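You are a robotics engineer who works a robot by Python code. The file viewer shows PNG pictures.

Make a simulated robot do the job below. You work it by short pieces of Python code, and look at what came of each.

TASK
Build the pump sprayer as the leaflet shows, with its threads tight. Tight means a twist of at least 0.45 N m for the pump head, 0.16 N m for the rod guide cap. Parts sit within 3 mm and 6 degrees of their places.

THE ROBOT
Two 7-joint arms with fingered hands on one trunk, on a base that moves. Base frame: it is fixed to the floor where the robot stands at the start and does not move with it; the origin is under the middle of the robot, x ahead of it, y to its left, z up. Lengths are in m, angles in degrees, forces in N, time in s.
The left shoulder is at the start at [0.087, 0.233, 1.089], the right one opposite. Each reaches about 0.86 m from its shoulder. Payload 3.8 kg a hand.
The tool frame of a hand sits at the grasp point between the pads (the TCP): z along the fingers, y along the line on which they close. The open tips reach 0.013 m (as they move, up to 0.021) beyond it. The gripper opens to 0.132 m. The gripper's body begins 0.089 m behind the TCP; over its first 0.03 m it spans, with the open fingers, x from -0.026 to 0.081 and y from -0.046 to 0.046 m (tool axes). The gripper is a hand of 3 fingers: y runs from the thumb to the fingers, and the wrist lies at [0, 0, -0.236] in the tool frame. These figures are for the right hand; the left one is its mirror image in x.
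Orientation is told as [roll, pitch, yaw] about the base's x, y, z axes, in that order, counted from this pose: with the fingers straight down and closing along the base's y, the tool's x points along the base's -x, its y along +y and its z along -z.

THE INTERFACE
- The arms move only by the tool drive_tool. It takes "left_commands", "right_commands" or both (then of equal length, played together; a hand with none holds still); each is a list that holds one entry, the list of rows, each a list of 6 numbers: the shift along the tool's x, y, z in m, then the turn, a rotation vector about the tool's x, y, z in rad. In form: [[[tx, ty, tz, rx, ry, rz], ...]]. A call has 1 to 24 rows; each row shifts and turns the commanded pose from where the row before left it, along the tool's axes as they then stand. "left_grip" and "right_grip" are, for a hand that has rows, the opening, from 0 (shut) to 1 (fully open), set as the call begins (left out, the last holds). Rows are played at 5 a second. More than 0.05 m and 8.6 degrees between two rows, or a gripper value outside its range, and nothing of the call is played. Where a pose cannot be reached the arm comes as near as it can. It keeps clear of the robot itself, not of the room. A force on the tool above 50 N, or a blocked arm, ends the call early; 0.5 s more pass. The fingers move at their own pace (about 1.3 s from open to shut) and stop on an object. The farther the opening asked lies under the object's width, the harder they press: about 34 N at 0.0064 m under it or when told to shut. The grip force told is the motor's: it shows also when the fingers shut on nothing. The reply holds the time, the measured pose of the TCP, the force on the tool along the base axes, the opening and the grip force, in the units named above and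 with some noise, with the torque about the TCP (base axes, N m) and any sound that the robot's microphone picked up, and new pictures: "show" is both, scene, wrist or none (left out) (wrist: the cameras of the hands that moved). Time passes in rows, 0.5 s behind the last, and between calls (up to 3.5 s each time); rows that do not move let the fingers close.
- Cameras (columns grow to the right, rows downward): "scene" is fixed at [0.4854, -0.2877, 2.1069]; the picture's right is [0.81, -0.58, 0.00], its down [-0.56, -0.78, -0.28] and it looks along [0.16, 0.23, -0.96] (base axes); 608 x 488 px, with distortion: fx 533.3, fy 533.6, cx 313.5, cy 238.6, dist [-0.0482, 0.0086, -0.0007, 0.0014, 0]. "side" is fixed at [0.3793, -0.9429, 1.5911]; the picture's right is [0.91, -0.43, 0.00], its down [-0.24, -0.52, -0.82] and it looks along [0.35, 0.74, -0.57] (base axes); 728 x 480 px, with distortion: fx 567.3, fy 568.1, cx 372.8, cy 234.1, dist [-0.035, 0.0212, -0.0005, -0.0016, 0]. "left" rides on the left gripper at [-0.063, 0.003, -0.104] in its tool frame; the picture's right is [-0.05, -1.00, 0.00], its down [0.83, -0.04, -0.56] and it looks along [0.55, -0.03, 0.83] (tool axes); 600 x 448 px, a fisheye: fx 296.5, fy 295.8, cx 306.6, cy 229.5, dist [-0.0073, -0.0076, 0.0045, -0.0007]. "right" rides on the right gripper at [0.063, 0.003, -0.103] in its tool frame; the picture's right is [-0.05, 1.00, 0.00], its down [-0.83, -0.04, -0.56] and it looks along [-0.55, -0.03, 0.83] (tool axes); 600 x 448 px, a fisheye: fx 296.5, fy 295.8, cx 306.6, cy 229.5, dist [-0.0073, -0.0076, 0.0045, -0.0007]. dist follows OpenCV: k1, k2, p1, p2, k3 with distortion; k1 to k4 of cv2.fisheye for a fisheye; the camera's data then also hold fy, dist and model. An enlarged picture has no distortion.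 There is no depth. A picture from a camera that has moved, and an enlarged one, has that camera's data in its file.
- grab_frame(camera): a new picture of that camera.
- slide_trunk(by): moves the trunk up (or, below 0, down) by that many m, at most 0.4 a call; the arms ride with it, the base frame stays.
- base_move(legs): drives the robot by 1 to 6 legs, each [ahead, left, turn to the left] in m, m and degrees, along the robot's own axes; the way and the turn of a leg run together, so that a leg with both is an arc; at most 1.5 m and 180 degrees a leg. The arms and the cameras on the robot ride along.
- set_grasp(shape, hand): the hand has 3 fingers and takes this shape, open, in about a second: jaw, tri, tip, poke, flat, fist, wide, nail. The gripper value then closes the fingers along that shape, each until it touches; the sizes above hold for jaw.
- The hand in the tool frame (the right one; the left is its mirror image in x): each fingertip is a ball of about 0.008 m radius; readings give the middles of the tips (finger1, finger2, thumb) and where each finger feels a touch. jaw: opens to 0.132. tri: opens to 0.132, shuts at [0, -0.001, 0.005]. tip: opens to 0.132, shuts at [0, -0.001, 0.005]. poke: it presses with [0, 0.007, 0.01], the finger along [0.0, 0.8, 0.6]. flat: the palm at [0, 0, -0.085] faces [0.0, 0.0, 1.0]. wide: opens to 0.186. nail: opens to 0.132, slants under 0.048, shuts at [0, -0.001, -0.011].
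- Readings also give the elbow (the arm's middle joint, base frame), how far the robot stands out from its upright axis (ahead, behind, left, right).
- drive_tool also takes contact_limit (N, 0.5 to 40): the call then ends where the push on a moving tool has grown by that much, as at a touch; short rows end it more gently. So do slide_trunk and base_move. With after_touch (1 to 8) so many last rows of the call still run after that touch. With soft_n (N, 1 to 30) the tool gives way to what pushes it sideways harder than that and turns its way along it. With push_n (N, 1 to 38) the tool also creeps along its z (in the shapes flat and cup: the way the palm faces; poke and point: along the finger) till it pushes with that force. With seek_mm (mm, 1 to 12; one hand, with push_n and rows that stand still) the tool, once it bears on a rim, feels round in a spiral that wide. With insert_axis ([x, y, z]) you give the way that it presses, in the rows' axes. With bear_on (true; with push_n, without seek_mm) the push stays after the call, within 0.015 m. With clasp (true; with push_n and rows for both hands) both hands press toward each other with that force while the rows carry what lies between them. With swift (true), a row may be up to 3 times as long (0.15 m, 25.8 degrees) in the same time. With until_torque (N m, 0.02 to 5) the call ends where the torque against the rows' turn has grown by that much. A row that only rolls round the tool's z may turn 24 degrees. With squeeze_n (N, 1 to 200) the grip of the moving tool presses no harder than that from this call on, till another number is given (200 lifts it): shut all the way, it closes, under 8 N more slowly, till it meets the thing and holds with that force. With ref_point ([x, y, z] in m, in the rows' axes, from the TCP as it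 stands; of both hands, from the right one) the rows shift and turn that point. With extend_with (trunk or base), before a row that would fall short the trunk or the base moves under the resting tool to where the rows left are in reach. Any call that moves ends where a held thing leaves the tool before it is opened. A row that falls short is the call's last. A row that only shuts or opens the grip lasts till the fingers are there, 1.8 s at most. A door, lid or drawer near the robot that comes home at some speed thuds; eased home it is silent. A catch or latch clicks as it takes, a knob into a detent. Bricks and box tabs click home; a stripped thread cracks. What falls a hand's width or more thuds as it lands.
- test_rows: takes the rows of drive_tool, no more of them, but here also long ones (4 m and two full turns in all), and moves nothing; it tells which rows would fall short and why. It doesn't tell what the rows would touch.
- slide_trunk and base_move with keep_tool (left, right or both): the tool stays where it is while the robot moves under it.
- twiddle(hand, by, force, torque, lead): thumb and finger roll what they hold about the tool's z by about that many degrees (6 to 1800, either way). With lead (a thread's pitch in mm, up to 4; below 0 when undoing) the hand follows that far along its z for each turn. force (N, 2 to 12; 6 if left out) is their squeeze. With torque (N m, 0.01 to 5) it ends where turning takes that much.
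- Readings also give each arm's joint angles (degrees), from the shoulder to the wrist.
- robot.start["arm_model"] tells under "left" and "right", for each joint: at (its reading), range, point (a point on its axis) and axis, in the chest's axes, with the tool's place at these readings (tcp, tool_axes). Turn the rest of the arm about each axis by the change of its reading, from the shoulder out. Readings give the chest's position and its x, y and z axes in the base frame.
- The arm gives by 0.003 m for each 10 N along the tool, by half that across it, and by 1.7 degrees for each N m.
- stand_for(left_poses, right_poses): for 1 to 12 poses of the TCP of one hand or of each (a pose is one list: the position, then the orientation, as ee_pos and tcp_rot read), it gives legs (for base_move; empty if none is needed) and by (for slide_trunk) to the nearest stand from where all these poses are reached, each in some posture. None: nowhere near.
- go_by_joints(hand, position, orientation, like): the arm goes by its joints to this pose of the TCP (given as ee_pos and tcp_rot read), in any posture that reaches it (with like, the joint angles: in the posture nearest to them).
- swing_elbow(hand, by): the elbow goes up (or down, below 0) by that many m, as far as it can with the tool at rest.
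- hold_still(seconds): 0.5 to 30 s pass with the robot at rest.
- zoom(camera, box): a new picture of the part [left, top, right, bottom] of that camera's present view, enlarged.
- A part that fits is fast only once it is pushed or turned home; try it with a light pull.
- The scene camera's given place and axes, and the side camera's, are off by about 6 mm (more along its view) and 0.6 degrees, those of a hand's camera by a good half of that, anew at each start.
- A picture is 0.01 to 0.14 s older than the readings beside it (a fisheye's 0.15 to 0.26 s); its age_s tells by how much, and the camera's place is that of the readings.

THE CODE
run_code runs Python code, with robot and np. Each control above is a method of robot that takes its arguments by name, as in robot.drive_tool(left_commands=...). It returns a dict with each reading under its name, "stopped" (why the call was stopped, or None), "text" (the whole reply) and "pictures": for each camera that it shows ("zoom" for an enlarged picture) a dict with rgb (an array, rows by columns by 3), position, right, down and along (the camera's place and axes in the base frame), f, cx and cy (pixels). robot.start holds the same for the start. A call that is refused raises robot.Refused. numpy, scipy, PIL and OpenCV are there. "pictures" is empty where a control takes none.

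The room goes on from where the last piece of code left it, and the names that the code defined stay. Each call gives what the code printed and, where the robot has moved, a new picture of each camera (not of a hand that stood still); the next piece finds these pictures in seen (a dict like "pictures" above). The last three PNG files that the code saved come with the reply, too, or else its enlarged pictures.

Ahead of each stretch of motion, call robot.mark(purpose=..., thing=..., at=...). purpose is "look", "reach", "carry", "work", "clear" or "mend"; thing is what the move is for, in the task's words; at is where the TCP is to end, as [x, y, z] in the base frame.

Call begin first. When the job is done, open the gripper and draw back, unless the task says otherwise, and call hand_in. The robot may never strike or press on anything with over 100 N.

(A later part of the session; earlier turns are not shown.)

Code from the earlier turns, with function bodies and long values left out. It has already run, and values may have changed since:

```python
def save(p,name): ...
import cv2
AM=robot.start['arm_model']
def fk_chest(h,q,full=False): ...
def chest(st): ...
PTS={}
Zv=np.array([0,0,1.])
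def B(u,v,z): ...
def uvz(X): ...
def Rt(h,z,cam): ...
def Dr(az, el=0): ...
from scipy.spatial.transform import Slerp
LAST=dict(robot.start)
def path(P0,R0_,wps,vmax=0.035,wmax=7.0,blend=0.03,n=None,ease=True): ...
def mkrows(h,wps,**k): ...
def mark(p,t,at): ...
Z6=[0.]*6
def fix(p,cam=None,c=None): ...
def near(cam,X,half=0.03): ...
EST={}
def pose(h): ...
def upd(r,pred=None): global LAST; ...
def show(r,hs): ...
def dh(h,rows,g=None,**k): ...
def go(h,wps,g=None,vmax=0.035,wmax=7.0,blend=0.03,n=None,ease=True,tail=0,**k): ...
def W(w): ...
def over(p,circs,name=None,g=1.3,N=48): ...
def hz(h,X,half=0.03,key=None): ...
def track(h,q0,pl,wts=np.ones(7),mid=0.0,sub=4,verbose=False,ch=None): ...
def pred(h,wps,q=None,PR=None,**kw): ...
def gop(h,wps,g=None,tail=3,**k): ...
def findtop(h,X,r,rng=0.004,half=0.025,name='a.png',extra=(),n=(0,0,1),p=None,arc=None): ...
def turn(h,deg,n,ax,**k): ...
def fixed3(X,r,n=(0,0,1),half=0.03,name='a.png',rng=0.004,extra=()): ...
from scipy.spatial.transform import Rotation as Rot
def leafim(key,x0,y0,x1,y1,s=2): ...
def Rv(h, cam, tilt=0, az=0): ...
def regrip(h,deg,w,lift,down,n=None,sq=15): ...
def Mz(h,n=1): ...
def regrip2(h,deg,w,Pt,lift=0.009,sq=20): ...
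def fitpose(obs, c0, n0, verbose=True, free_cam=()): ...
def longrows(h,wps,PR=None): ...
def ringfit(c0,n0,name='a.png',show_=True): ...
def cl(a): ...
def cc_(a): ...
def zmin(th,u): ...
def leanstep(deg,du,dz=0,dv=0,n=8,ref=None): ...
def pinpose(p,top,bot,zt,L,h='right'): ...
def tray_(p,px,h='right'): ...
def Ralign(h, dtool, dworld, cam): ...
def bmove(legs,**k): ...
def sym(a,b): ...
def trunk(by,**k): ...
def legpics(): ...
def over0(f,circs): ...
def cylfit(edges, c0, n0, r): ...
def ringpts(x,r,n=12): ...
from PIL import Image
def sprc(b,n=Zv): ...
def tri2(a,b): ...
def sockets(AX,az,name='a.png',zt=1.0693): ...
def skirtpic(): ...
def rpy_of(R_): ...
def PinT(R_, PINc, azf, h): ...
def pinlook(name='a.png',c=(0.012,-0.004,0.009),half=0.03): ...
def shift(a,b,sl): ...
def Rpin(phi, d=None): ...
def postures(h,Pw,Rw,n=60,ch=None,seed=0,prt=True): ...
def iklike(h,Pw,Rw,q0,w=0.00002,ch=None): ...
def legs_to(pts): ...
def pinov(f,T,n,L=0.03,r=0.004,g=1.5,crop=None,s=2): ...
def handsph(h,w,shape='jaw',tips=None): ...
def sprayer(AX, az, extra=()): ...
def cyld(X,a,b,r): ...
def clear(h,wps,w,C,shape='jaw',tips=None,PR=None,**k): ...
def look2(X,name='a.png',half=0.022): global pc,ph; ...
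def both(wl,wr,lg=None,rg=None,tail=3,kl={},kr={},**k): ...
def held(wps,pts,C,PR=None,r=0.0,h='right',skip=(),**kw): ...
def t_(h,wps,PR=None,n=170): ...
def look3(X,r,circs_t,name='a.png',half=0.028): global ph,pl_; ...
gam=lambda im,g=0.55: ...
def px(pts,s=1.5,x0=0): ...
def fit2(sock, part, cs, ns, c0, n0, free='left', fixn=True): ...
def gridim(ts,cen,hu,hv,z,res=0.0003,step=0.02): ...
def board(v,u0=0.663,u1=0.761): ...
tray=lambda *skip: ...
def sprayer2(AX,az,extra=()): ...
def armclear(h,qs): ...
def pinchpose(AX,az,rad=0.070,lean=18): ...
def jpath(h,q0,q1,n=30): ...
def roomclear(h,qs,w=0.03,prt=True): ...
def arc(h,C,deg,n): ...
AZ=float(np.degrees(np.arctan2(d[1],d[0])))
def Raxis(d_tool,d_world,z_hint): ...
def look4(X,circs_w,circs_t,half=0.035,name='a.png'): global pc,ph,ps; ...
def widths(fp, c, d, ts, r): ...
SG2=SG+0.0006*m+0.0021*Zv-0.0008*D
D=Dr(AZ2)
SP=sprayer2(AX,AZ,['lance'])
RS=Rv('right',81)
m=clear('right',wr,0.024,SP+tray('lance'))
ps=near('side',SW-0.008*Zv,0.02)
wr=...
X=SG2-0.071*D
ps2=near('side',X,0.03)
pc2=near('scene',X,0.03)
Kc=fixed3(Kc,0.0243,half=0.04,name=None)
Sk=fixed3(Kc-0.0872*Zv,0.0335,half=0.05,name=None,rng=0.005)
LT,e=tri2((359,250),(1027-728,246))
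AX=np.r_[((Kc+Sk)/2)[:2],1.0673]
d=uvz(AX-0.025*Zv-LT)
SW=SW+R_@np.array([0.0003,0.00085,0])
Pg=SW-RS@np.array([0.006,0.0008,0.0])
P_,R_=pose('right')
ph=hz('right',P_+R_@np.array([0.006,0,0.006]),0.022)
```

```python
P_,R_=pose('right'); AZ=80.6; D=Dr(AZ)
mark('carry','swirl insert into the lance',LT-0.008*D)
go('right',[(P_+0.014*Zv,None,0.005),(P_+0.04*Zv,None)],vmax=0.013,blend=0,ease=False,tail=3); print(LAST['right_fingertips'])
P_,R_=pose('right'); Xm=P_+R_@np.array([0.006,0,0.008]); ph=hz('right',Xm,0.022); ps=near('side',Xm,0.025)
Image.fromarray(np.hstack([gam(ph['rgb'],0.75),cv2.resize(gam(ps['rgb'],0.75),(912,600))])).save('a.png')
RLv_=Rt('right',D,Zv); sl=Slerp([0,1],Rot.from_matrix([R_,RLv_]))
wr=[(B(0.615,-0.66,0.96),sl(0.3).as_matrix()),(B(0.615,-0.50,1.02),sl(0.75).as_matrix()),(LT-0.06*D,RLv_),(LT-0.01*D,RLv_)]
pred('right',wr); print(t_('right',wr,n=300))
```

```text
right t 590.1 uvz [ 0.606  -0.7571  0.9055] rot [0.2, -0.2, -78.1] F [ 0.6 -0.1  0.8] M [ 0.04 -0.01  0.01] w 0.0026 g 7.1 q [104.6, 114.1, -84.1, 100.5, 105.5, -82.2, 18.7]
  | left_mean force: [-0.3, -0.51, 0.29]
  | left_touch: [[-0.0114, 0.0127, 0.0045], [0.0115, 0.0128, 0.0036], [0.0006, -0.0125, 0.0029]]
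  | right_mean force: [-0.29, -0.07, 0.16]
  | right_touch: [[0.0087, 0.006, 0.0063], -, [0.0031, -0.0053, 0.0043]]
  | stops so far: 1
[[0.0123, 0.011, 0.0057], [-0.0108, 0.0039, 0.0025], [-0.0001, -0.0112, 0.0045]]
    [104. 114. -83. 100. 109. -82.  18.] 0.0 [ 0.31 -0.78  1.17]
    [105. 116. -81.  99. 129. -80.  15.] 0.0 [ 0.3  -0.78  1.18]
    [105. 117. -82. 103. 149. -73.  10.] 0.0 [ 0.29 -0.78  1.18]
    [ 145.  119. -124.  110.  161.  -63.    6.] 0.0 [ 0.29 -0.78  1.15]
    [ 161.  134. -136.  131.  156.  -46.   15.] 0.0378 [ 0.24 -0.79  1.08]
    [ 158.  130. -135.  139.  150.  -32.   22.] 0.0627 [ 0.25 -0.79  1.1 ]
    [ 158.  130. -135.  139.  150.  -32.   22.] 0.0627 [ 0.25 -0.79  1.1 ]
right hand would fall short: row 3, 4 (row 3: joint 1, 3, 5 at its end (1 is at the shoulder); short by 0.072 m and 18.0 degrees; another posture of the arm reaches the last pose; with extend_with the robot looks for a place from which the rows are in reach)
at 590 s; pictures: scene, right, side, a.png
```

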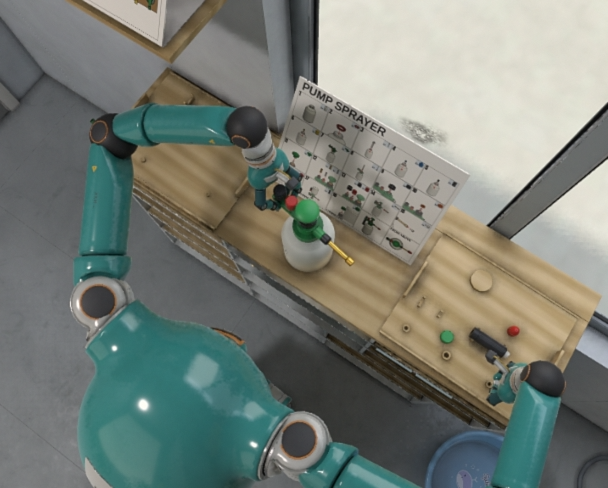

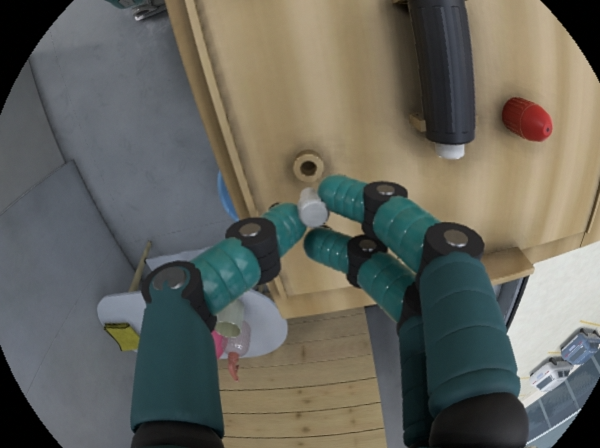

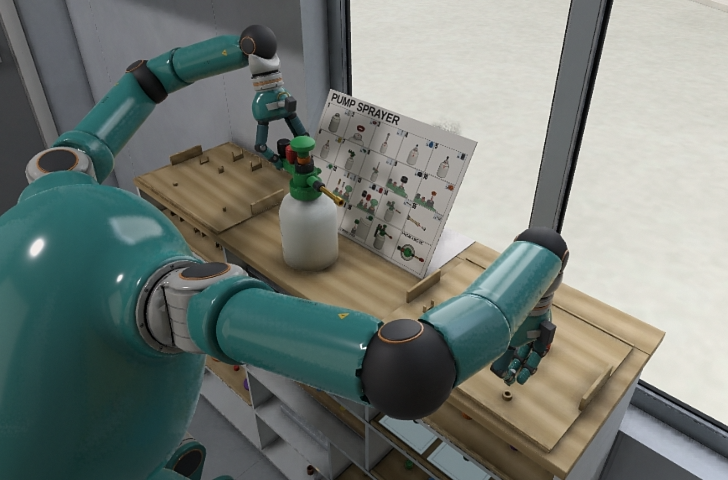

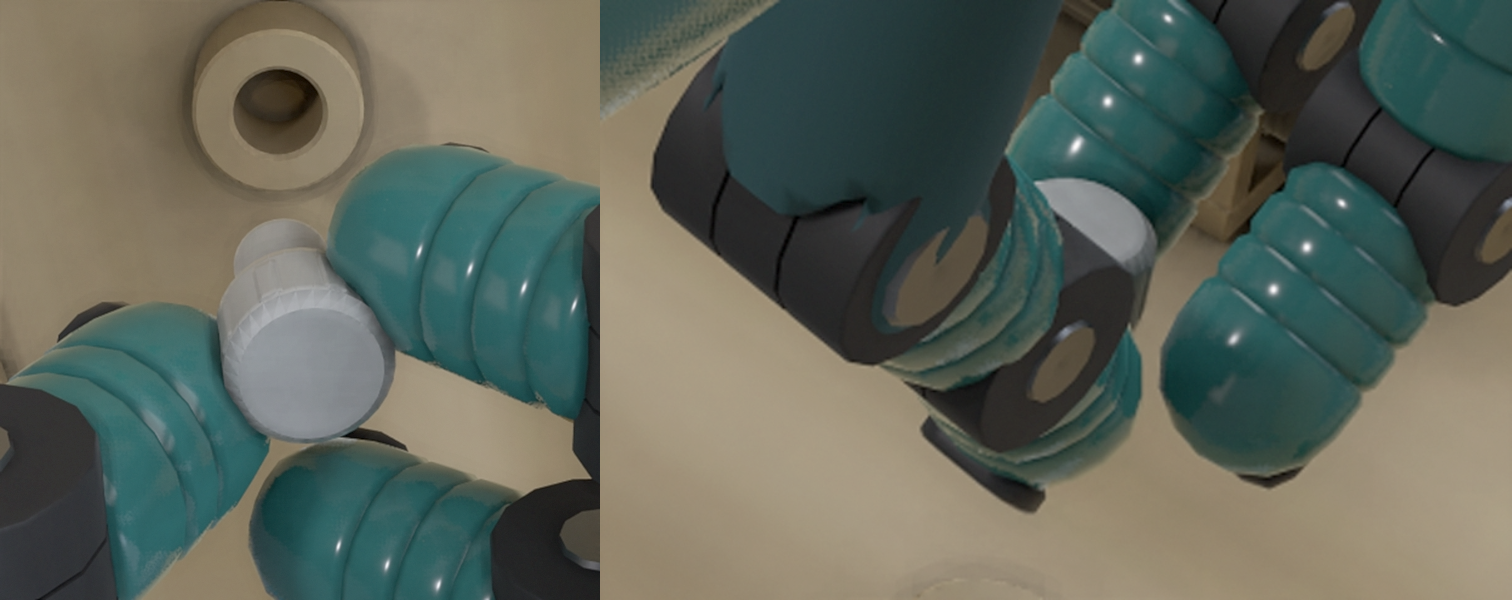

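```python
A_t,B_t=pinpose(ph,(313,372),(280,262),0.0006,0.0180)
ds=(B_t-A_t)/np.linalg.norm(B_t-A_t); st=A_t+0.0187*ds
RI=Ralign('right',ds,D,Zv); Ps=LT-RI@st
SP=sprayer2(AX,AZ,['lance'])
Xj=Ps-0.06*D
for like in([36,70,0,120,148,-48,28],[40,55,10,120,132,-58,40]):
    qj=iklike('right',Xj,RI,like); print(qj)
    qs,pp=jpath('right',LAST['right_joint angles'],qj[0]); print([uvz(p[0]).round(3).tolist() for p in pp[::4]]); roomclear('right',qs); clear('right',pp[1:],0.005,SP+tray('lance','swirl'),PR=pp[0])
    c,Rc=chest(LAST); print('  elbow',[uvz(c+Rc@fk_chest('right',q,True)[2][3]).round(2).tolist() for q in qs[::7]])
    o=track('right',qj[0],path(Xj,RI,[(Ps+0.01*D,RI)],vmax=0.02),mid=0.02); print(o[-1])
```

```text
top [0.0052 0.0016 0.0006] px/mm 13.850298910391968 bot [ 0.0051 -0.0007  0.0185] px/mm 12.216322736776931 tilt [-0.4 -7.3]
(array([ 16.,  67.,  21., 125., 145., -47.,  27.]), np.float64(0.0), array([ 0.28, -0.77,  0.94]))
[[0.606, -0.757, 0.906], [0.641, -0.669, 0.895], [0.652, -0.576, 0.886], [0.646, -0.493, 0.888], [0.631, -0.429, 0.908], [0.618, -0.393, 0.944], [0.61, -0.39, 0.987], [0.605, -0.417, 1.03]]
  shelf 541 wall 9000 leaflet 65 mm [26  0 12]
  clear (127 steps): board/f2dist -4.7@69, handle/f2nail 7.3@29, gcap/thnail 10.3@39, holder/thnail 19.1@58
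  elbow [[0.31, -0.78, 1.17], [0.36, -0.77, 1.15], [0.39, -0.77, 1.08], [0.37, -0.78, 1.01], [0.29, -0.77, 0.95]]
(array([ 28.1756,  65.9179,   6.944 , 130.0096, 131.1368, -36.0692,  38.8188]), np.float64(2.209980255928989e-06), array([ 0.3281, -0.7599,  0.9305]))
(array([ 22.,  54.,  25., 125., 129., -57.,  41.]), np.float64(0.0), array([ 0.3 , -0.74,  0.88]))
[[0.606, -0.757, 0.906], [0.648, -0.663, 0.896], [0.662, -0.565, 0.886], [0.655, -0.475, 0.888], [0.639, -0.409, 0.909], [0.625, -0.376, 0.945], [0.616, -0.38, 0.988], [0.61, -0.419, 1.026]]
  shelf 534 wall 9000 leaflet 53 mm [24  0 11]
  clear (134 steps): board/f2tip -9.6@71, handle/f2nail 3.1@30, gcap/thnail 11.3@41, lance/f1tip 21.5@120
  elbow [[0.31, -0.78, 1.17], [0.38, -0.77, 1.14], [0.41, -0.76, 1.06], [0.39, -0.75, 0.97], [0.31, -0.74, 0.89]]
(array([ 30.9108,  53.0461,  12.3937, 130.183 , 117.0334, -47.6696,  50.5388]), np.float64(6.36591672228198e-07), array([ 0.3362, -0.7216,  0.873 ]))
at 590 s; pictures: none, as the robot has not moved
```

```python
P_,R_=pose('right')
gop('right',[(B(0.60,-0.72,1.01),Rv('right',81,10,81))],vmax=0.03,tail=0)
Xj=Ps-0.075*D; qj=iklike('right',Xj,RI,[30,62,8,120,140,-52,32]); print(qj)
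qs,pp=jpath('right',LAST['right_joint angles'],qj[0]); print([uvz(p[0]).round(3).tolist() for p in pp[::4]]); m=roomclear('right',qs); m2=clear('right',pp[1:],0.005,SP+tray('lance','swirl'),PR=pp[0])
if min(m)>0.04 and m2>0.03:
    r=robot.go_by_joints(hand='right',position=[float(a) for a in Xj],orientation=rpy_of(RI),like=[float(a) for a in qj[0]]); EST.clear(); upd(r); show(r,['right'])
    print(t_('right',[(Ps+0.01*D,RI)]))
```

```text
right t 591.6 uvz [ 0.6006 -0.72    1.0097] rot [-0.3, 9.9, -78.0] F [-0.3  0.  -0.5] M [ 0.02 -0.02 -0.01] w 0.0026 g 7.4 q [110.8, 115.0, -73.1, 95.3, 117.1, -97.5, 19.1]
  | left_touch: [[-0.0124, 0.0128, 0.0054], [0.012, 0.013, 0.0042], [0.0, -0.0135, 0.0028]]
  | right_touch: [[0.0104, 0.0058, 0.0065], -, [0.0031, -0.0056, 0.0045]]
  | stops so far: 1
(array([ 17.,  61.,  25., 123., 140., -53.,  33.]), np.float64(0.0), array([ 0.28, -0.76,  0.91]))
[[0.601, -0.72, 1.011], [0.637, -0.642, 0.994], [0.651, -0.559, 0.972], [0.646, -0.485, 0.959], [0.632, -0.429, 0.962], [0.619, -0.399, 0.98], [0.612, -0.402, 1.007], [0.608, -0.436, 1.034]]
  shelf 542 wall 9000 leaflet 93 mm [23  0 12]
  clear (109 steps): lance/f1nail 26.2@94, board/f2nail 57.1@62, holder/thnail 92.7@56, bottle/f1nail 94.4@86
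at 592 s; pictures: scene, right, side
```

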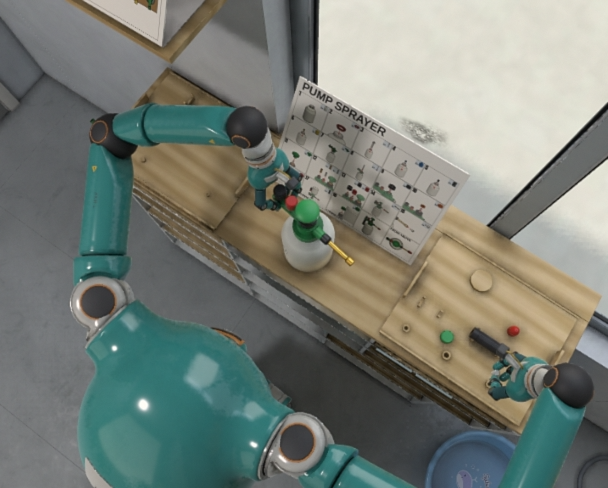

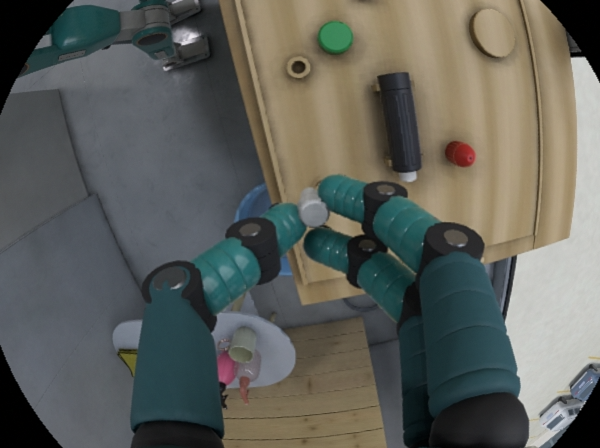

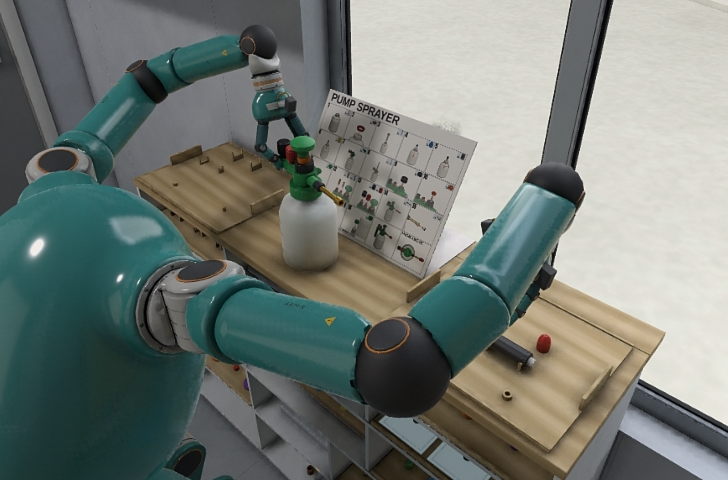

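```python
print(pose('right')); print(uvz(Ps), A_t, ds, st)
```

```text
(array([ 0.8187, -0.457 ,  1.0097]), array([[-0.2048,  0.978 , -0.039 ],
       [ 0.9635,  0.2084,  0.1682],
       [ 0.1726, -0.0031, -0.985 ]]))
[ 0.6159 -0.3713  1.0359] [0.0052 0.0016 0.0006] [-0.0067 -0.1267  0.9919] [ 0.0051 -0.0007  0.0191]
at 592 s; pictures: none, as the robot has not moved
```

```python
q0=np.array(LAST['right_joints']) if 'right_joints' in LAST else None
print([k for k in LAST.keys()])
```

```text
['stopped', 'text', 'time', 'left_ee_pos', 'left_tcp_rot', 'left_ft_force', 'left_moment', 'left_gripper_width', 'left_grip_force', 'left_shape', 'left_fingertips', 'left_joint angles', 'left_elbow', 'right_ee_pos', 'right_tcp_rot', 'right_ft_force', 'right_moment', 'right_gripper_width', 'right_grip_force', 'right_shape', 'right_fingertips', 'right_joint angles', 'right_elbow', 'trunk travel left (down, up)', 'robot x, y, heading', 'stands out', 'chest position', 'chest axes', 'pictures', 'arm_model', "left joints allow a turn about the tool's z of", "right joints allow a turn about the tool's z of", 'left_touch', 'left_mean force', 'right_mean force', 'right_touch', 'stopped in row 3 (right hand)', 'stopped in row 6 (left hand)', 'heard', 'stopped in row 8 (right hand)', 'stopped in row 9 (right hand)', 'stopped in row 4 (right hand)', 'stopped in row 11 (left hand)', 'stopped in row 15 (left hand)', 'stopped in row 14 (left hand)', 'stopped in row 4 (left hand)', 'stopped in row 13 (left hand)', 'stopped in row 7 (left hand)', 'stopped in row 14 (right hand)', 'stopped in row 7 (right hand)', 'the trunk leant on something, up to 5 N', 'the trunk leant on something, up to 9 N', 'stopped in row 6 (right hand)', 'stopped in row 12 (left hand)', 'stops so far', 'stopped in leg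 2', 'stopped in row 8 (left hand)', 'stopped in row 15 (right hand)', 'stopped in row 13 (right hand)']
at 592 s; pictures: none, as the robot has not moved
```

```python
q0=np.array(LAST['right_joint angles']); print(q0)
for back in (0.085,0.09,0.1):
    Xj=Ps-back*D
    q1,e,el=iklike('right',Xj,RI,[17,61,25,123,140,-53,33]); print(back,q1,e,el)
    qs,pl=jpath('right',q0,q1)
    print(np.array([uvz(p[0]) for p in pl[::4]]).round(3).tolist())
    clear('right',pl[1:],0.012,SP+tray('lance','swirl'),PR=pl[0])
    roomclear('right',qs)
q2,e,el=iklike('right',Ps+0.012*D,RI,q1); print(q2,e,el); roomclear('right',[q2])
print(AM['right']['range'])
```

```text
[110.8 115.  -73.1  95.3 117.1 -97.5  19.1]
0.085 [ 16.  61.  26. 122. 140. -55.  32.] 0.0 [ 0.27 -0.76  0.91]
[[0.601, -0.72, 1.011], [0.636, -0.643, 0.994], [0.65, -0.562, 0.972], [0.645, -0.488, 0.958], [0.632, -0.434, 0.96], [0.619, -0.406, 0.977], [0.612, -0.409, 1.002], [0.607, -0.443, 1.028]]
  clear (108 steps): lance/f1tip 35.0@92, board/f2nail 56.5@62, holder/thnail 90.8@57, handle/f2nail 94.3@27
  shelf 550 wall 9000 leaflet 94 mm [23  0 12]
0.09 [ 15.  61.  27. 122. 141. -56.  32.] 0.0 [ 0.27 -0.76  0.91]
[[0.601, -0.72, 1.011], [0.636, -0.642, 0.994], [0.648, -0.561, 0.972], [0.643, -0.488, 0.958], [0.629, -0.434, 0.96], [0.615, -0.407, 0.977], [0.608, -0.412, 1.003], [0.602, -0.447, 1.028]]
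  clear (107 steps): lance/f1nail 36.5@91, board/f2nail 56.5@61, holder/thnail 90.8@56, handle/f2nail 94.6@27
  shelf 552 wall 9000 leaflet 96 mm [23  0 12]
0.1 [ 15.  60.  29. 121. 142. -58.  31.] 0.0 [ 0.27 -0.76  0.91]
[[0.601, -0.72, 1.011], [0.636, -0.641, 0.995], [0.648, -0.56, 0.975], [0.642, -0.487, 0.963], [0.628, -0.435, 0.966], [0.615, -0.41, 0.985], [0.607, -0.417, 1.011], [0.601, -0.456, 1.036]]
  clear (108 steps): lance/f1nail 35.7@90, board/f2nail 61.1@61, holder/thnail 94.9@56, handle/f2nail 96.6@27
  shelf 551 wall 9000 leaflet 98 mm [23  0 12]
[ 29.  64.   7. 130. 128. -37.  41.] 0.0 [ 0.33 -0.76  0.92]
  shelf 495 wall 9000 leaflet 148 mm [0 0 0]
[[-66.0, 170.0], [-23.0, 147.0], [-147.0, 147.0], [2.0, 144.0], [-164.0, 164.0], [-115.0, 115.0], [-172.0, 172.0]]
at 592 s; pictures: none, as the robot has not moved
```

```python
Xj=Ps-0.095*D
q1,e,el=iklike('right',Xj,RI,[15,61,27,122,141,-56,32]); print(q1,e)
mark('carry','swirl insert',Ps+0.01*D)
r=robot.go_by_joints(hand='right',position=Xj.tolist(),orientation=list(map(float,rpy_of(RI))),like=q1.tolist())
EST.clear(); upd(r); show(r)
print(uvz(pose('right')[0]), LAST['right_joint angles'])
print(t_('right',[(Ps-0.012*D,RI),(Ps+0.012*D,RI)]))
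```

```text
[ 15.  61.  28. 121. 141. -57.  31.] 0.0
Traceback (most recent call last):
  File "code305", line 4, in <module>
    r=robot.go_by_joints(hand='right',position=Xj.tolist(),orientation=list(map(float,rpy_of(RI))),like=q1.tolist())
Refused: it found no way there; nothing moved
at 592 s; pictures: scene, side
```

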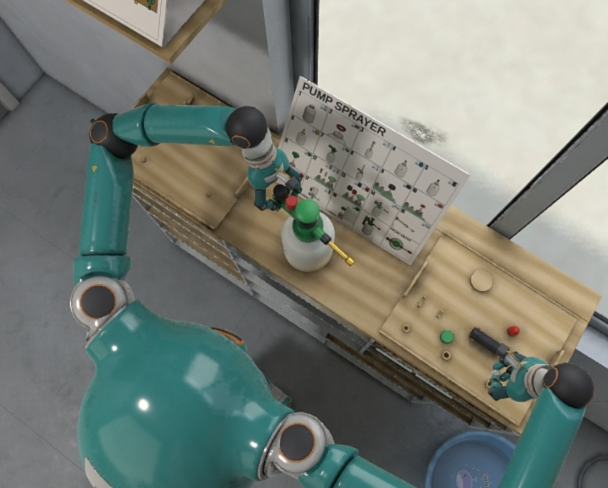

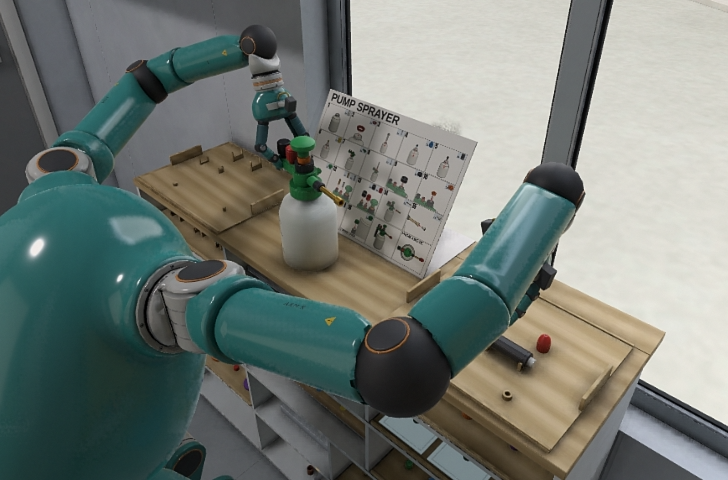

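```python
for back,up in ((0.1,0),(0.12,0),(0.14,0),(0.12,0.015)):
  for like in ([15,61,27,122,141,-56,32],[35,80,0,122,135,-70,25],[55,95,-20,122,130,-80,15]):
    Xj=Ps-back*D+up*Zv
    q1,e,el=iklike('right',Xj,RI,like)
    qs,pl=jpath('right',q0,q1); U=np.array([uvz(p[0]) for p in pl])
    print(back,up,q1,e,el,'minz %.3f maxv %.3f maxu %.3f'%(U[:,2].min(),U[:,1].max(),U[:,0].max()), iklike('right',Ps+0.012*D,RI,q1)[0])
```

```text
0.1 0 [ 15.  61.  29. 121. 142. -58.  31.] 0.0 [ 0.27 -0.76  0.91] minz 0.963 maxv -0.411 maxu 0.648 [ 29.  64.   7. 130. 129. -37.  41.]
0.1 0 [ 14.  61.  28. 121. 142. -58.  30.] 0.0 [ 0.26 -0.76  0.92] minz 0.957 maxv -0.411 maxu 0.647 [ 29.  65.   7. 130. 129. -37.  40.]
0.1 0 [ 13.  62.  28. 121. 143. -57.  29.] 0.0 [ 0.26 -0.76  0.92] minz 0.957 maxv -0.413 maxu 0.646 [ 29.  66.   6. 130. 131. -36.  39.]
0.12 0 [ 13.  60.  31. 118. 143. -62.  30.] 0.0 [ 0.26 -0.76  0.91] minz 0.962 maxv -0.424 maxu 0.647 [ 29.  64.   7. 130. 128. -38.  42.]
0.12 0 [ 13.  60.  31. 118. 144. -61.  30.] 0.0 [ 0.26 -0.76  0.91] minz 0.963 maxv -0.422 maxu 0.647 [ 29.  64.   7. 130. 129. -37.  41.]
0.12 0 [ 12.  61.  31. 118. 144. -61.  29.] 0.0 [ 0.26 -0.76  0.92] minz 0.961 maxv -0.426 maxu 0.646 [ 29.  65.   7. 130. 130. -36.  40.]
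0.14 0 [ 12.  60.  34. 116. 145. -65.  29.] 0.0 [ 0.25 -0.76  0.91] minz 0.968 maxv -0.434 maxu 0.646 [ 29.  64.   7. 130. 128. -38.  42.]
0.14 0 [ 12.  60.  34. 116. 145. -65.  29.] 0.0 [ 0.25 -0.76  0.91] minz 0.968 maxv -0.434 maxu 0.646 [ 29.  64.   7. 130. 128. -38.  42.]
0.14 0 [ 12.  60.  34. 116. 145. -65.  28.] 0.0 [ 0.25 -0.76  0.92] minz 0.968 maxv -0.434 maxu 0.646 [ 29.  64.   7. 130. 128. -37.  41.]
0.12 0.015 [ 14.  61.  33. 119. 144. -61.  32.] 0.0 [ 0.26 -0.76  0.92] minz 0.972 maxv -0.422 maxu 0.648 [ 29.  64.   7. 130. 128. -38.  42.]
0.12 0.015 [ 14.  61.  33. 119. 144. -61.  32.] 0.0 [ 0.26 -0.76  0.92] minz 0.972 maxv -0.422 maxu 0.648 [ 29.  64.   7. 130. 128. -38.  42.]
0.12 0.015 [ 14.  62.  33. 119. 144. -61.  32.] 0.0 [ 0.26 -0.76  0.92] minz 0.973 maxv -0.424 maxu 0.648 [ 29.  64.   7. 130. 128. -37.  41.]
at 592 s; pictures: none, as the robot has not moved
```

```python
Xj=Ps-0.125*D+0.02*Zv
q1,e,el=iklike('right',Xj,RI,[14,61,33,119,144,-61,32]); print(q1,e)
qs,pl=jpath('right',q0,q1); U=np.array([uvz(p[0]) for p in pl]); print(U[:,2].min())
clear('right',pl[1:],0.012,SP+tray('lance','swirl'),PR=pl[0]); roomclear('right',qs)
try:
    r=robot.go_by_joints(hand='right',position=Xj.tolist(),orientation=list(map(float,rpy_of(RI))),like=q1.tolist())
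    EST.clear(); upd(r); show(r)
    print(uvz(pose('right')[0]), LAST['right_joint angles'])
    print(t_('right',[(Ps-0.012*D,RI),(Ps+0.012*D,RI)]))
except robot.Refused as e: print('refused',e)
```

```text
[ 14.  62.  34. 118. 144. -62.  32.] 0.0
0.9753553969599434
  clear (104 steps): lance/f1nail 47.7@82, board/f2nail 73.7@59, handle/f2nail 101.5@26, holder/thnail 105.7@54
  shelf 560 wall 9000 leaflet 105 mm [22  0 13]
refused it found no way there; nothing moved
at 592 s; pictures: scene, side
```

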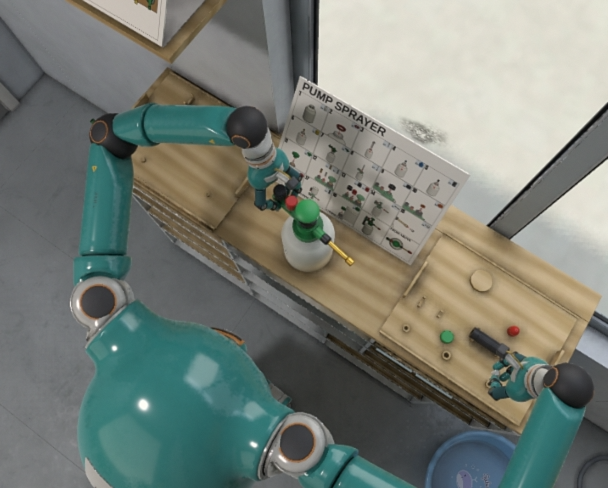

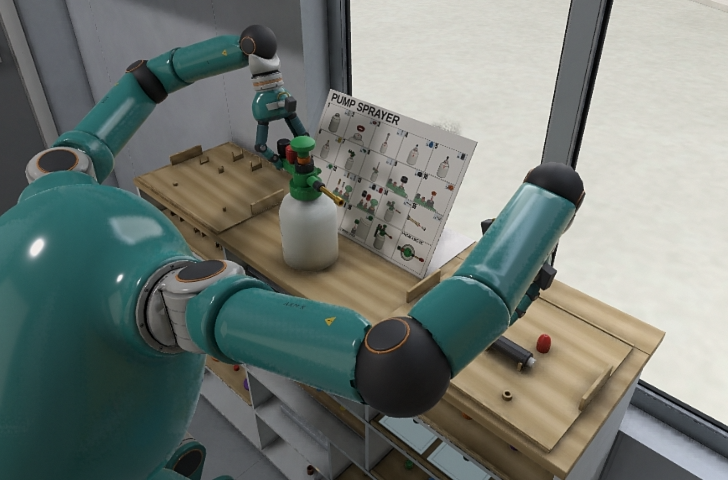

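```python
print(rpy_of(RI))
print(t_('right',[(Xj,RI)],n=900))
print(t_('right',[(Ps-0.04*D,RI)],n=900))
print(robot.stand_for(right_poses=[list(Xj)+list(map(float,rpy_of(RI)))]))
```

```text
[-176.36042486545497, 89.61518918466452, 97.96042486545625]
right hand would fall short: row 1 (row 1: joint 1, 5 at its end (1 is at the shoulder); short by 0.011 m and 4.0 degrees; another posture of the arm reaches the last pose; with extend_with the robot looks for a place from which the rows are in reach)
right hand would fall short: row 1 (row 1: joint 1, 3, 5 at its end (1 is at the shoulder); short by 0.042 m and 11.0 degrees; another posture of the arm reaches the last pose; with extend_with the robot looks for a place from which the rows are in reach)
{'stopped': None, 'text': 'legs: []\nby: 0.0', 'legs': [], 'by': 0.0, 'pictures': {}}
at 592 s; pictures: scene, side
```

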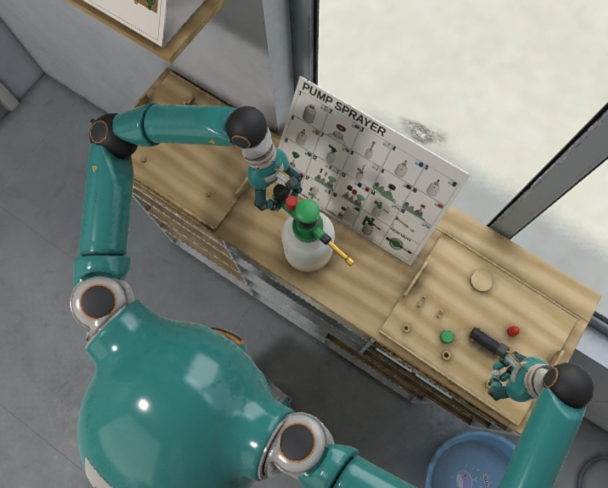

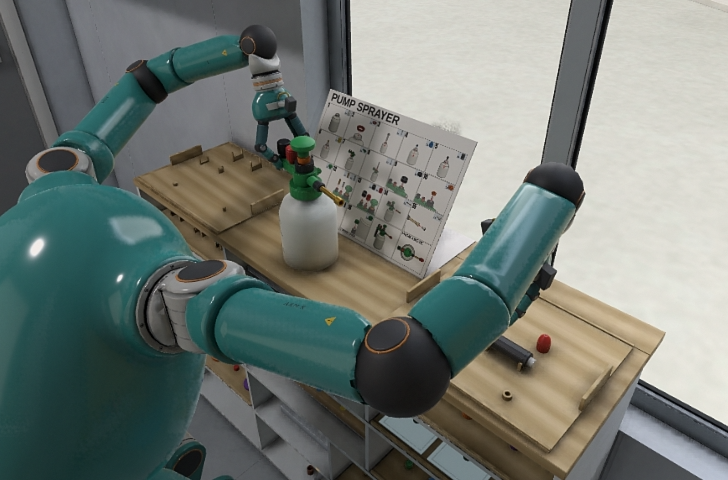

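```python
done=False
for back,up in ((0.16,0.02),(0.2,0.02),(0.2,0.05)):
    Xj=Ps-back*D+up*Zv
    q1,e,el=iklike('right',Xj,RI,[14,61,33,119,144,-61,32]); print(q1,e,el)
    qs,pl=jpath('right',q0,q1); U=np.array([uvz(p[0]) for p in pl]); print(U[:,2].min(),U[:,1].max())
    clear('right',pl[1:],0.012,SP+tray('lance','swirl'),PR=pl[0]); roomclear('right',qs)
    try:
        r=robot.go_by_joints(hand='right',position=Xj.tolist(),orientation=list(map(float,rpy_of(RI))),like=q1.tolist())
        EST.clear(); upd(r); show(r); done=True
        print(uvz(pose('right')[0]), LAST['right_joint angles'])
        print(t_('right',[(Ps-0.012*D,RI),(Ps+0.012*D,RI)])); break
    except robot.Refused as e: print('refused',e)
```

```text
[ 12.  61.  38. 114. 147. -68.  31.] 0.0 [ 0.25 -0.76  0.92]
0.9807297273417879 -0.4444939819999381
  clear (103 steps): lance/f1nail 62.2@76, board/f2nail 78.9@58, handle/f2nail 103.9@25, holder/thnail 110.6@52
  shelf 570 wall 9000 leaflet 109 mm [16  0 13]
refused it found no way there; nothing moved
[ 11.  61.  42. 107. 149. -76.  29.] 0.0 [ 0.25 -0.77  0.92]
0.9894665334498132 -0.4709217400274824
  clear (100 steps): lance/f1nail 87.2@68, board/f2nail 88.4@56, handle/f2nail 107.4@25, gcap/f2nail 116.4@36
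  shelf 584 wall 9000 leaflet 117 mm [15  0 15]
refused it found no way there; nothing moved
[ 12.  64.  44. 107. 150. -75.  33.] 0.0 [ 0.26 -0.77  0.94]
1.0006395371743266 -0.4743521964186292
  clear (100 steps): lance/f1nail 88.9@68, board/f2nail 101.7@55, handle/f2nail 111.9@24, gcap/f2nail 123.8@34
  shelf 580 wall 9000 leaflet 126 mm [15  0 14]
refused it found no way there; nothing moved
at 592 s; pictures: scene, side
```

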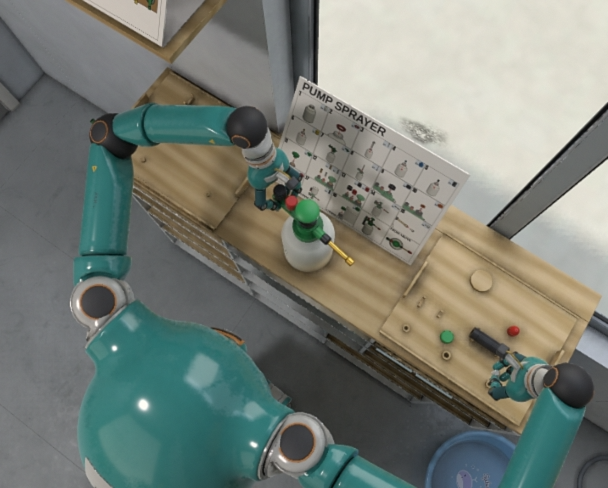

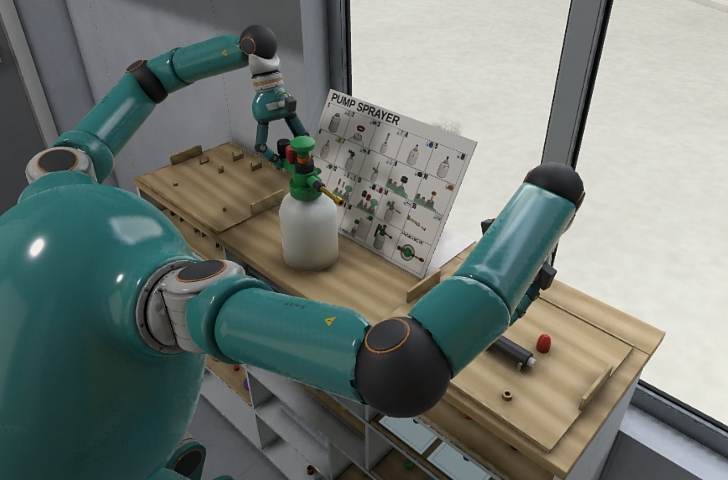

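```python
from scipy.spatial.transform import Slerp
P0,R0_=pose('right'); sl=Slerp([0,1],Rot.from_matrix([R0_,RI]))
def nullrange(h,q,step=0.5):
    c,Rc=chest(LAST); rg=np.array(AM[h]['range']); P_,A_=fk_chest(h,q); res=[]
    for sg in(1,-1):
        qq=np.array(q,float); prev=None; out=[]
        for i in range(600):
            P,A,pts,ax=fk_chest(h,qq,True); J=np.vstack([np.cross(ax,P-pts).T,0.3*ax.T]); n=np.linalg.svd(J)[2][-1]
            if prev is None: n=n*sg
            elif n@prev<0: n=-n
            prev=n; e=np.r_[P_-P,0.3*Rot.from_matrix(A_@A.T).as_rotvec()]
            qq=qq+n*step+np.degrees(np.linalg.pinv(J)@e)
            if (qq<rg[:,0]).any() or (qq>rg[:,1]).any(): break
            out.append((qq.copy(),uvz(c+Rc@pts[3])))
        res.append(out)
    return res
print('elbow now',uvz(np.array(LAST['right_elbow'])))
for o in nullrange('right',q0): print(' now',[ (a[0].round(0).tolist(),a[1].round(2).tolist()) for a in o[-1:]])
for f in (0.4,0.6,0.75):
    Pm_=P0+(Ps-0.05*D-P0)*f*0.8; Rm_=sl(f).as_matrix()
    print(f,uvz(Pm_),t_('right',[(Pm_,Rm_)]))
    qm=pred('right',[(Pm_,Rm_)])
    for o in nullrange('right',qm): print('   null',[ (a[0].round(0).tolist(),a[1].round(2).tolist()) for a in o[::max(1,len(o)//3)]+o[-1:]])
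```

```text
elbow now [ 0.3018 -0.7784  1.178 ]
 now [([170.0, 116.0, -127.0, 95.0, 110.0, -102.0, 21.0], [0.31, -0.78, 1.16])]
 now [([23.0, 147.0, -27.0, 91.0, 160.0, -72.0, -11.0], [0.32, -0.67, 1.32])]
0.4 [ 0.6029 -0.6242  1.0181] every row is in reach
    [110. 116. -73.  96. 120. -96.  19.] 0.0 [ 0.3  -0.78  1.18]
    [109. 117. -74.  96. 126. -92.  18.] 0.0 [ 0.29 -0.78  1.18]
    [108. 118. -75.  97. 133. -88.  17.] 0.0 [ 0.28 -0.78  1.18]
    [108. 120. -77.  99. 139. -84.  16.] 0.0 [ 0.28 -0.78  1.18]
    [107. 121. -79. 100. 145. -80.  14.] 0.0 [ 0.27 -0.78  1.18]
    [107. 122. -80. 101. 148. -78.  12.] 0.0 [ 0.27 -0.78  1.18]
    [107. 122. -80. 101. 148. -78.  12.] 0.0 [ 0.27 -0.78  1.18]
   null [([108.0, 122.0, -80.0, 101.0, 148.0, -78.0, 12.0], [0.27, -0.78, 1.18]), ([128.0, 121.0, -97.0, 101.0, 143.0, -80.0, 16.0], [0.27, -0.78, 1.16]), ([149.0, 123.0, -114.0, 101.0, 138.0, -83.0, 20.0], [0.27, -0.79, 1.14]), ([170.0, 125.0, -129.0, 100.0, 132.0, -88.0, 24.0], [0.28, -0.79, 1.12])]
   null [([107.0, 122.0, -80.0, 101.0, 148.0, -78.0, 12.0], [0.27, -0.78, 1.18]), ([91.0, 122.0, -67.0, 101.0, 153.0, -76.0, 9.0], [0.27, -0.77, 1.2]), ([76.0, 124.0, -56.0, 100.0, 158.0, -75.0, 5.0], [0.27, -0.76, 1.22]), ([61.0, 127.0, -46.0, 100.0, 164.0, -73.0, -0.0], [0.27, -0.75, 1.24])]
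0.6 [ 0.604  -0.5763  1.0223] every row is in reach
    [110. 116. -73.  96. 120. -96.  19.] 0.0 [ 0.3  -0.78  1.18]
    [109. 117. -74.  96. 127. -92.  18.] 0.0 [ 0.29 -0.78  1.18]
    [108. 119. -75.  97. 134. -88.  17.] 0.0 [ 0.28 -0.78  1.18]
    [108. 120. -77.  99. 140. -83.  15.] 0.0 [ 0.28 -0.78  1.18]
    [108. 121. -80. 101. 147. -79.  13.] 0.0 [ 0.27 -0.78  1.18]
    [108. 122. -83. 103. 154. -74.  10.] 0.0 [ 0.26 -0.78  1.18]
    [108. 123. -86. 106. 161. -70.   6.] 0.0 [ 0.26 -0.78  1.18]
    [115. 123. -94. 107. 163. -68.   5.] 0.0 [ 0.26 -0.78  1.17]
    [115. 123. -94. 107. 163. -68.   5.] 0.0 [ 0.26 -0.78  1.17]
   null [([115.0, 123.0, -94.0, 107.0, 162.0, -68.0, 5.0], [0.26, -0.78, 1.17]), ([133.0, 124.0, -108.0, 107.0, 157.0, -70.0, 9.0], [0.26, -0.78, 1.15]), ([152.0, 126.0, -122.0, 106.0, 150.0, -73.0, 15.0], [0.26, -0.79, 1.12]), ([170.0, 131.0, -133.0, 106.0, 143.0, -77.0, 21.0], [0.26, -0.79, 1.09]), ([170.0, 131.0, -133.0, 106.0, 143.0, -77.0, 21.0], [0.26, -0.79, 1.09])]
   null [([114.0, 123.0, -93.0, 107.0, 163.0, -68.0, 5.0], [0.26, -0.78, 1.17]), ([113.0, 123.0, -92.0, 107.0, 163.0, -68.0, 4.0], [0.26, -0.78, 1.17]), ([111.0, 123.0, -91.0, 107.0, 164.0, -68.0, 4.0], [0.26, -0.78, 1.18]), ([110.0, 123.0, -90.0, 107.0, 164.0, -68.0, 4.0], [0.26, -0.78, 1.18])]
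0.75 [ 0.6049 -0.5404  1.0254] every row is in reach
    [110. 116. -73.  96. 120. -96.  19.] 0.0 [ 0.3  -0.78  1.18]
    [108. 119. -75.  97. 133. -88.  17.] 0.0 [ 0.28 -0.78  1.18]
    [107. 121. -79. 101. 146. -79.  13.] 0.0 [ 0.27 -0.78  1.18]
    [108. 123. -86. 105. 160. -71.   6.] 0.0 [ 0.26 -0.78  1.18]
    [ 142.  126. -120.  110.  162.  -65.    6.] 0.0 [ 0.25 -0.79  1.13]
    [ 149.  127. -126.  111.  163.  -63.    5.] 0.0 [ 0.25 -0.79  1.12]
   null [([149.0, 127.0, -127.0, 111.0, 163.0, -63.0, 5.0], [0.25, -0.79, 1.12]), ([156.0, 129.0, -131.0, 111.0, 159.0, -64.0, 8.0], [0.25, -0.79, 1.11]), ([163.0, 131.0, -135.0, 111.0, 155.0, -66.0, 12.0], [0.25, -0.79, 1.09]), ([170.0, 134.0, -139.0, 110.0, 151.0, -67.0, 16.0], [0.25, -0.79, 1.07])]
   null [([148.0, 127.0, -126.0, 111.0, 163.0, -63.0, 5.0], [0.25, -0.79, 1.12]), ([148.0, 127.0, -126.0, 111.0, 163.0, -63.0, 5.0], [0.25, -0.79, 1.12]), ([147.0, 127.0, -125.0, 111.0, 164.0, -63.0, 4.0], [0.25, -0.79, 1.12]), ([147.0, 127.0, -125.0, 111.0, 164.0, -63.0, 4.0], [0.25, -0.79, 1.12])]
at 592 s; pictures: scene, side
```

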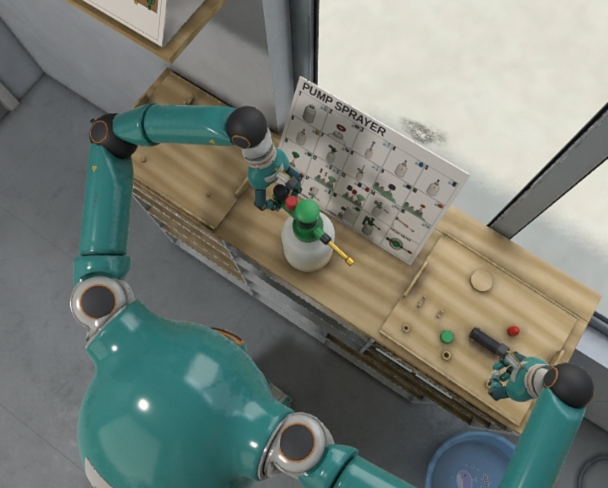

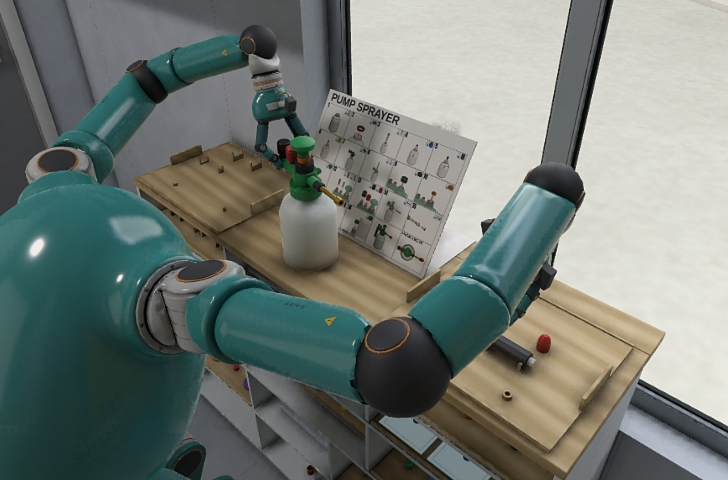

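```python
c,Rc=chest(LAST)
P_,A,pts,ax=fk_chest('right',q0,True); print('axis1',uvz(Rc@ax[0]).round(2),'pts',[uvz(c+Rc@p).round(3).tolist() for p in pts])
for (u,v,z,f) in ((0.60,-0.43,1.03,0),(0.6,-0.43,1.03,0.3),(0.64,-0.45,0.98,0),(0.64,-0.45,0.98,0.4),(0.66,-0.45,0.96,0.6),(0.56,-0.42,1.0,0)):
    w=[(B(u,v,z),sl(f).as_matrix()),(Ps-0.03*D,RI),(Ps+0.012*D,RI)]
    print((u,v,z,f),t_('right',w))
    o=track('right',q0,path(P0,R0_,w[:1]),mid=0.02); print('    ',o[-1][0].round(0),o[-1][2].round(2))
```

```text
axis1 [ 0.13 -0.95  0.26] pts [[0.246, -0.407, 1.07], [0.275, -0.468, 1.085], [0.275, -0.561, 1.112], [0.303, -0.776, 1.181], [0.398, -0.79, 1.207], [0.595, -0.76, 1.244], [0.597, -0.751, 1.189]]
(0.6, -0.43, 1.03, 0) every row is in reach
     [118.  86. -60. 119. 118. -94.  75.] [ 0.45 -0.72  1.18]
(0.6, -0.43, 1.03, 0.3) every row is in reach
     [109. 104. -61. 125. 130. -67.  58.] [ 0.36 -0.77  1.18]
(0.64, -0.45, 0.98, 0) every row is in reach
     [113.  86. -65. 115. 112. -89.  67.] [ 0.46 -0.73  1.16]
(0.64, -0.45, 0.98, 0.4) every row is in reach
     [103. 106. -71. 120. 135. -54.  40.] [ 0.36 -0.77  1.17]
(0.66, -0.45, 0.96, 0.6) every row is in reach
     [ 97. 106. -79. 116. 159. -42.  11.] [ 0.35 -0.77  1.16]
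(0.56, -0.42, 1.0, 0) every row is in reach
     [116.  89. -59. 130. 118. -89.  81.] [ 0.44 -0.73  1.18]
at 592 s; pictures: scene, side
```

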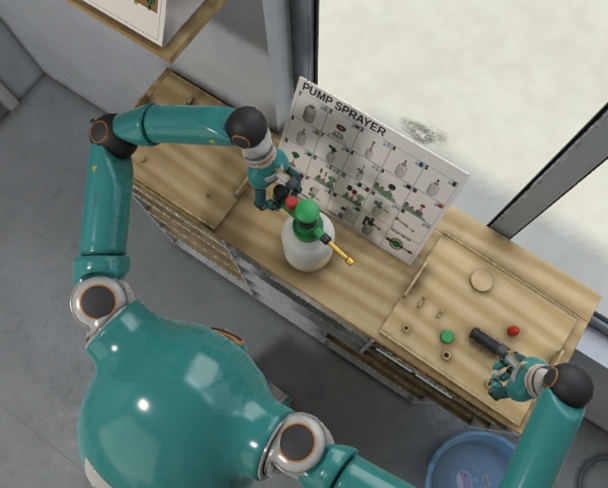

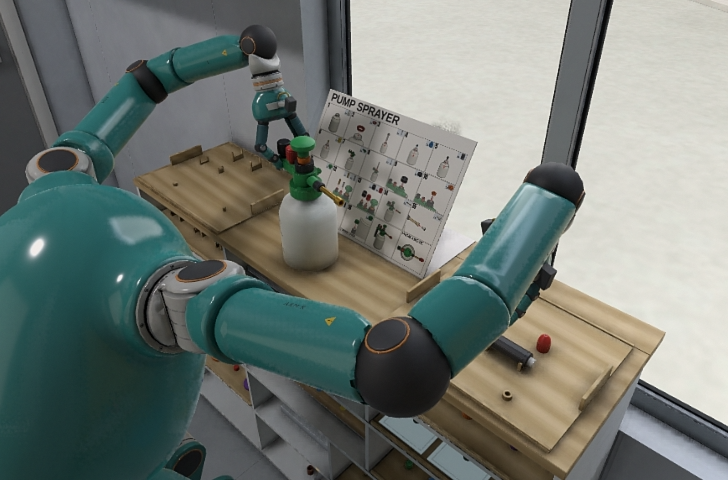

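```python
ok=None
for (u,v,z,f) in ((0.605,-0.47,1.02,0.45),(0.605,-0.45,1.02,0.4),(0.60,-0.44,1.03,0.3),(0.6,-0.44,1.03,0.15)):
    w=[(B(u,v,z),sl(f).as_matrix()),(Ps-0.022*D,RI)]
    rows=mkrows('right',w,vmax=0.04,wmax=7.5,blend=0.03)
    tx=robot.test_rows(right_commands=[rows])['text']; print((u,v,z,f),len(rows),tx[:200])
    if 'every row' in tx and len(rows)<=21: ok=w; break
if ok:
    clear('right',ok,0.012,SP+tray('lance','swirl'))
    held(ok,[st,A_t],SP,r=0.006)
    print(t_('right',ok+[(Ps+0.014*D,RI)]))
```

```text
(0.605, -0.47, 1.02, 0.45) 14 right hand would fall short: row 12, 13, 14 (row 12: joint 1, 3, 5 at its end (1 is at the shoulder); short by 0.009 m and 5.0 degrees; another posture of the arm reaches the last pose; with extend_wi
(0.605, -0.45, 1.02, 0.4) 15 right hand would fall short: row 13, 14, 15 (row 13: joint 1, 3, 5 at its end (1 is at the shoulder); short by 0.007 m and 5.0 degrees; another posture of the arm reaches the last pose; with extend_wi
(0.6, -0.44, 1.03, 0.3) 16 every row is in reach
right fingertips at the last pose, as now bent (base frame): [[0.722, -0.141, 1.049], [0.715, -0.144, 1.025], [0.7, -0.144, 1.037]]
  clear (99 steps): lance/thnail 15.7@98, spigot/thnail 97.1@98, spout/thnail 108.6@98, shoulder/f2nail 109.8@98
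  held: lance 3.4, spigot 89.4, spout 101.4, shoulder 105.5
every row is in reach
at 592 s; pictures: scene, side
```

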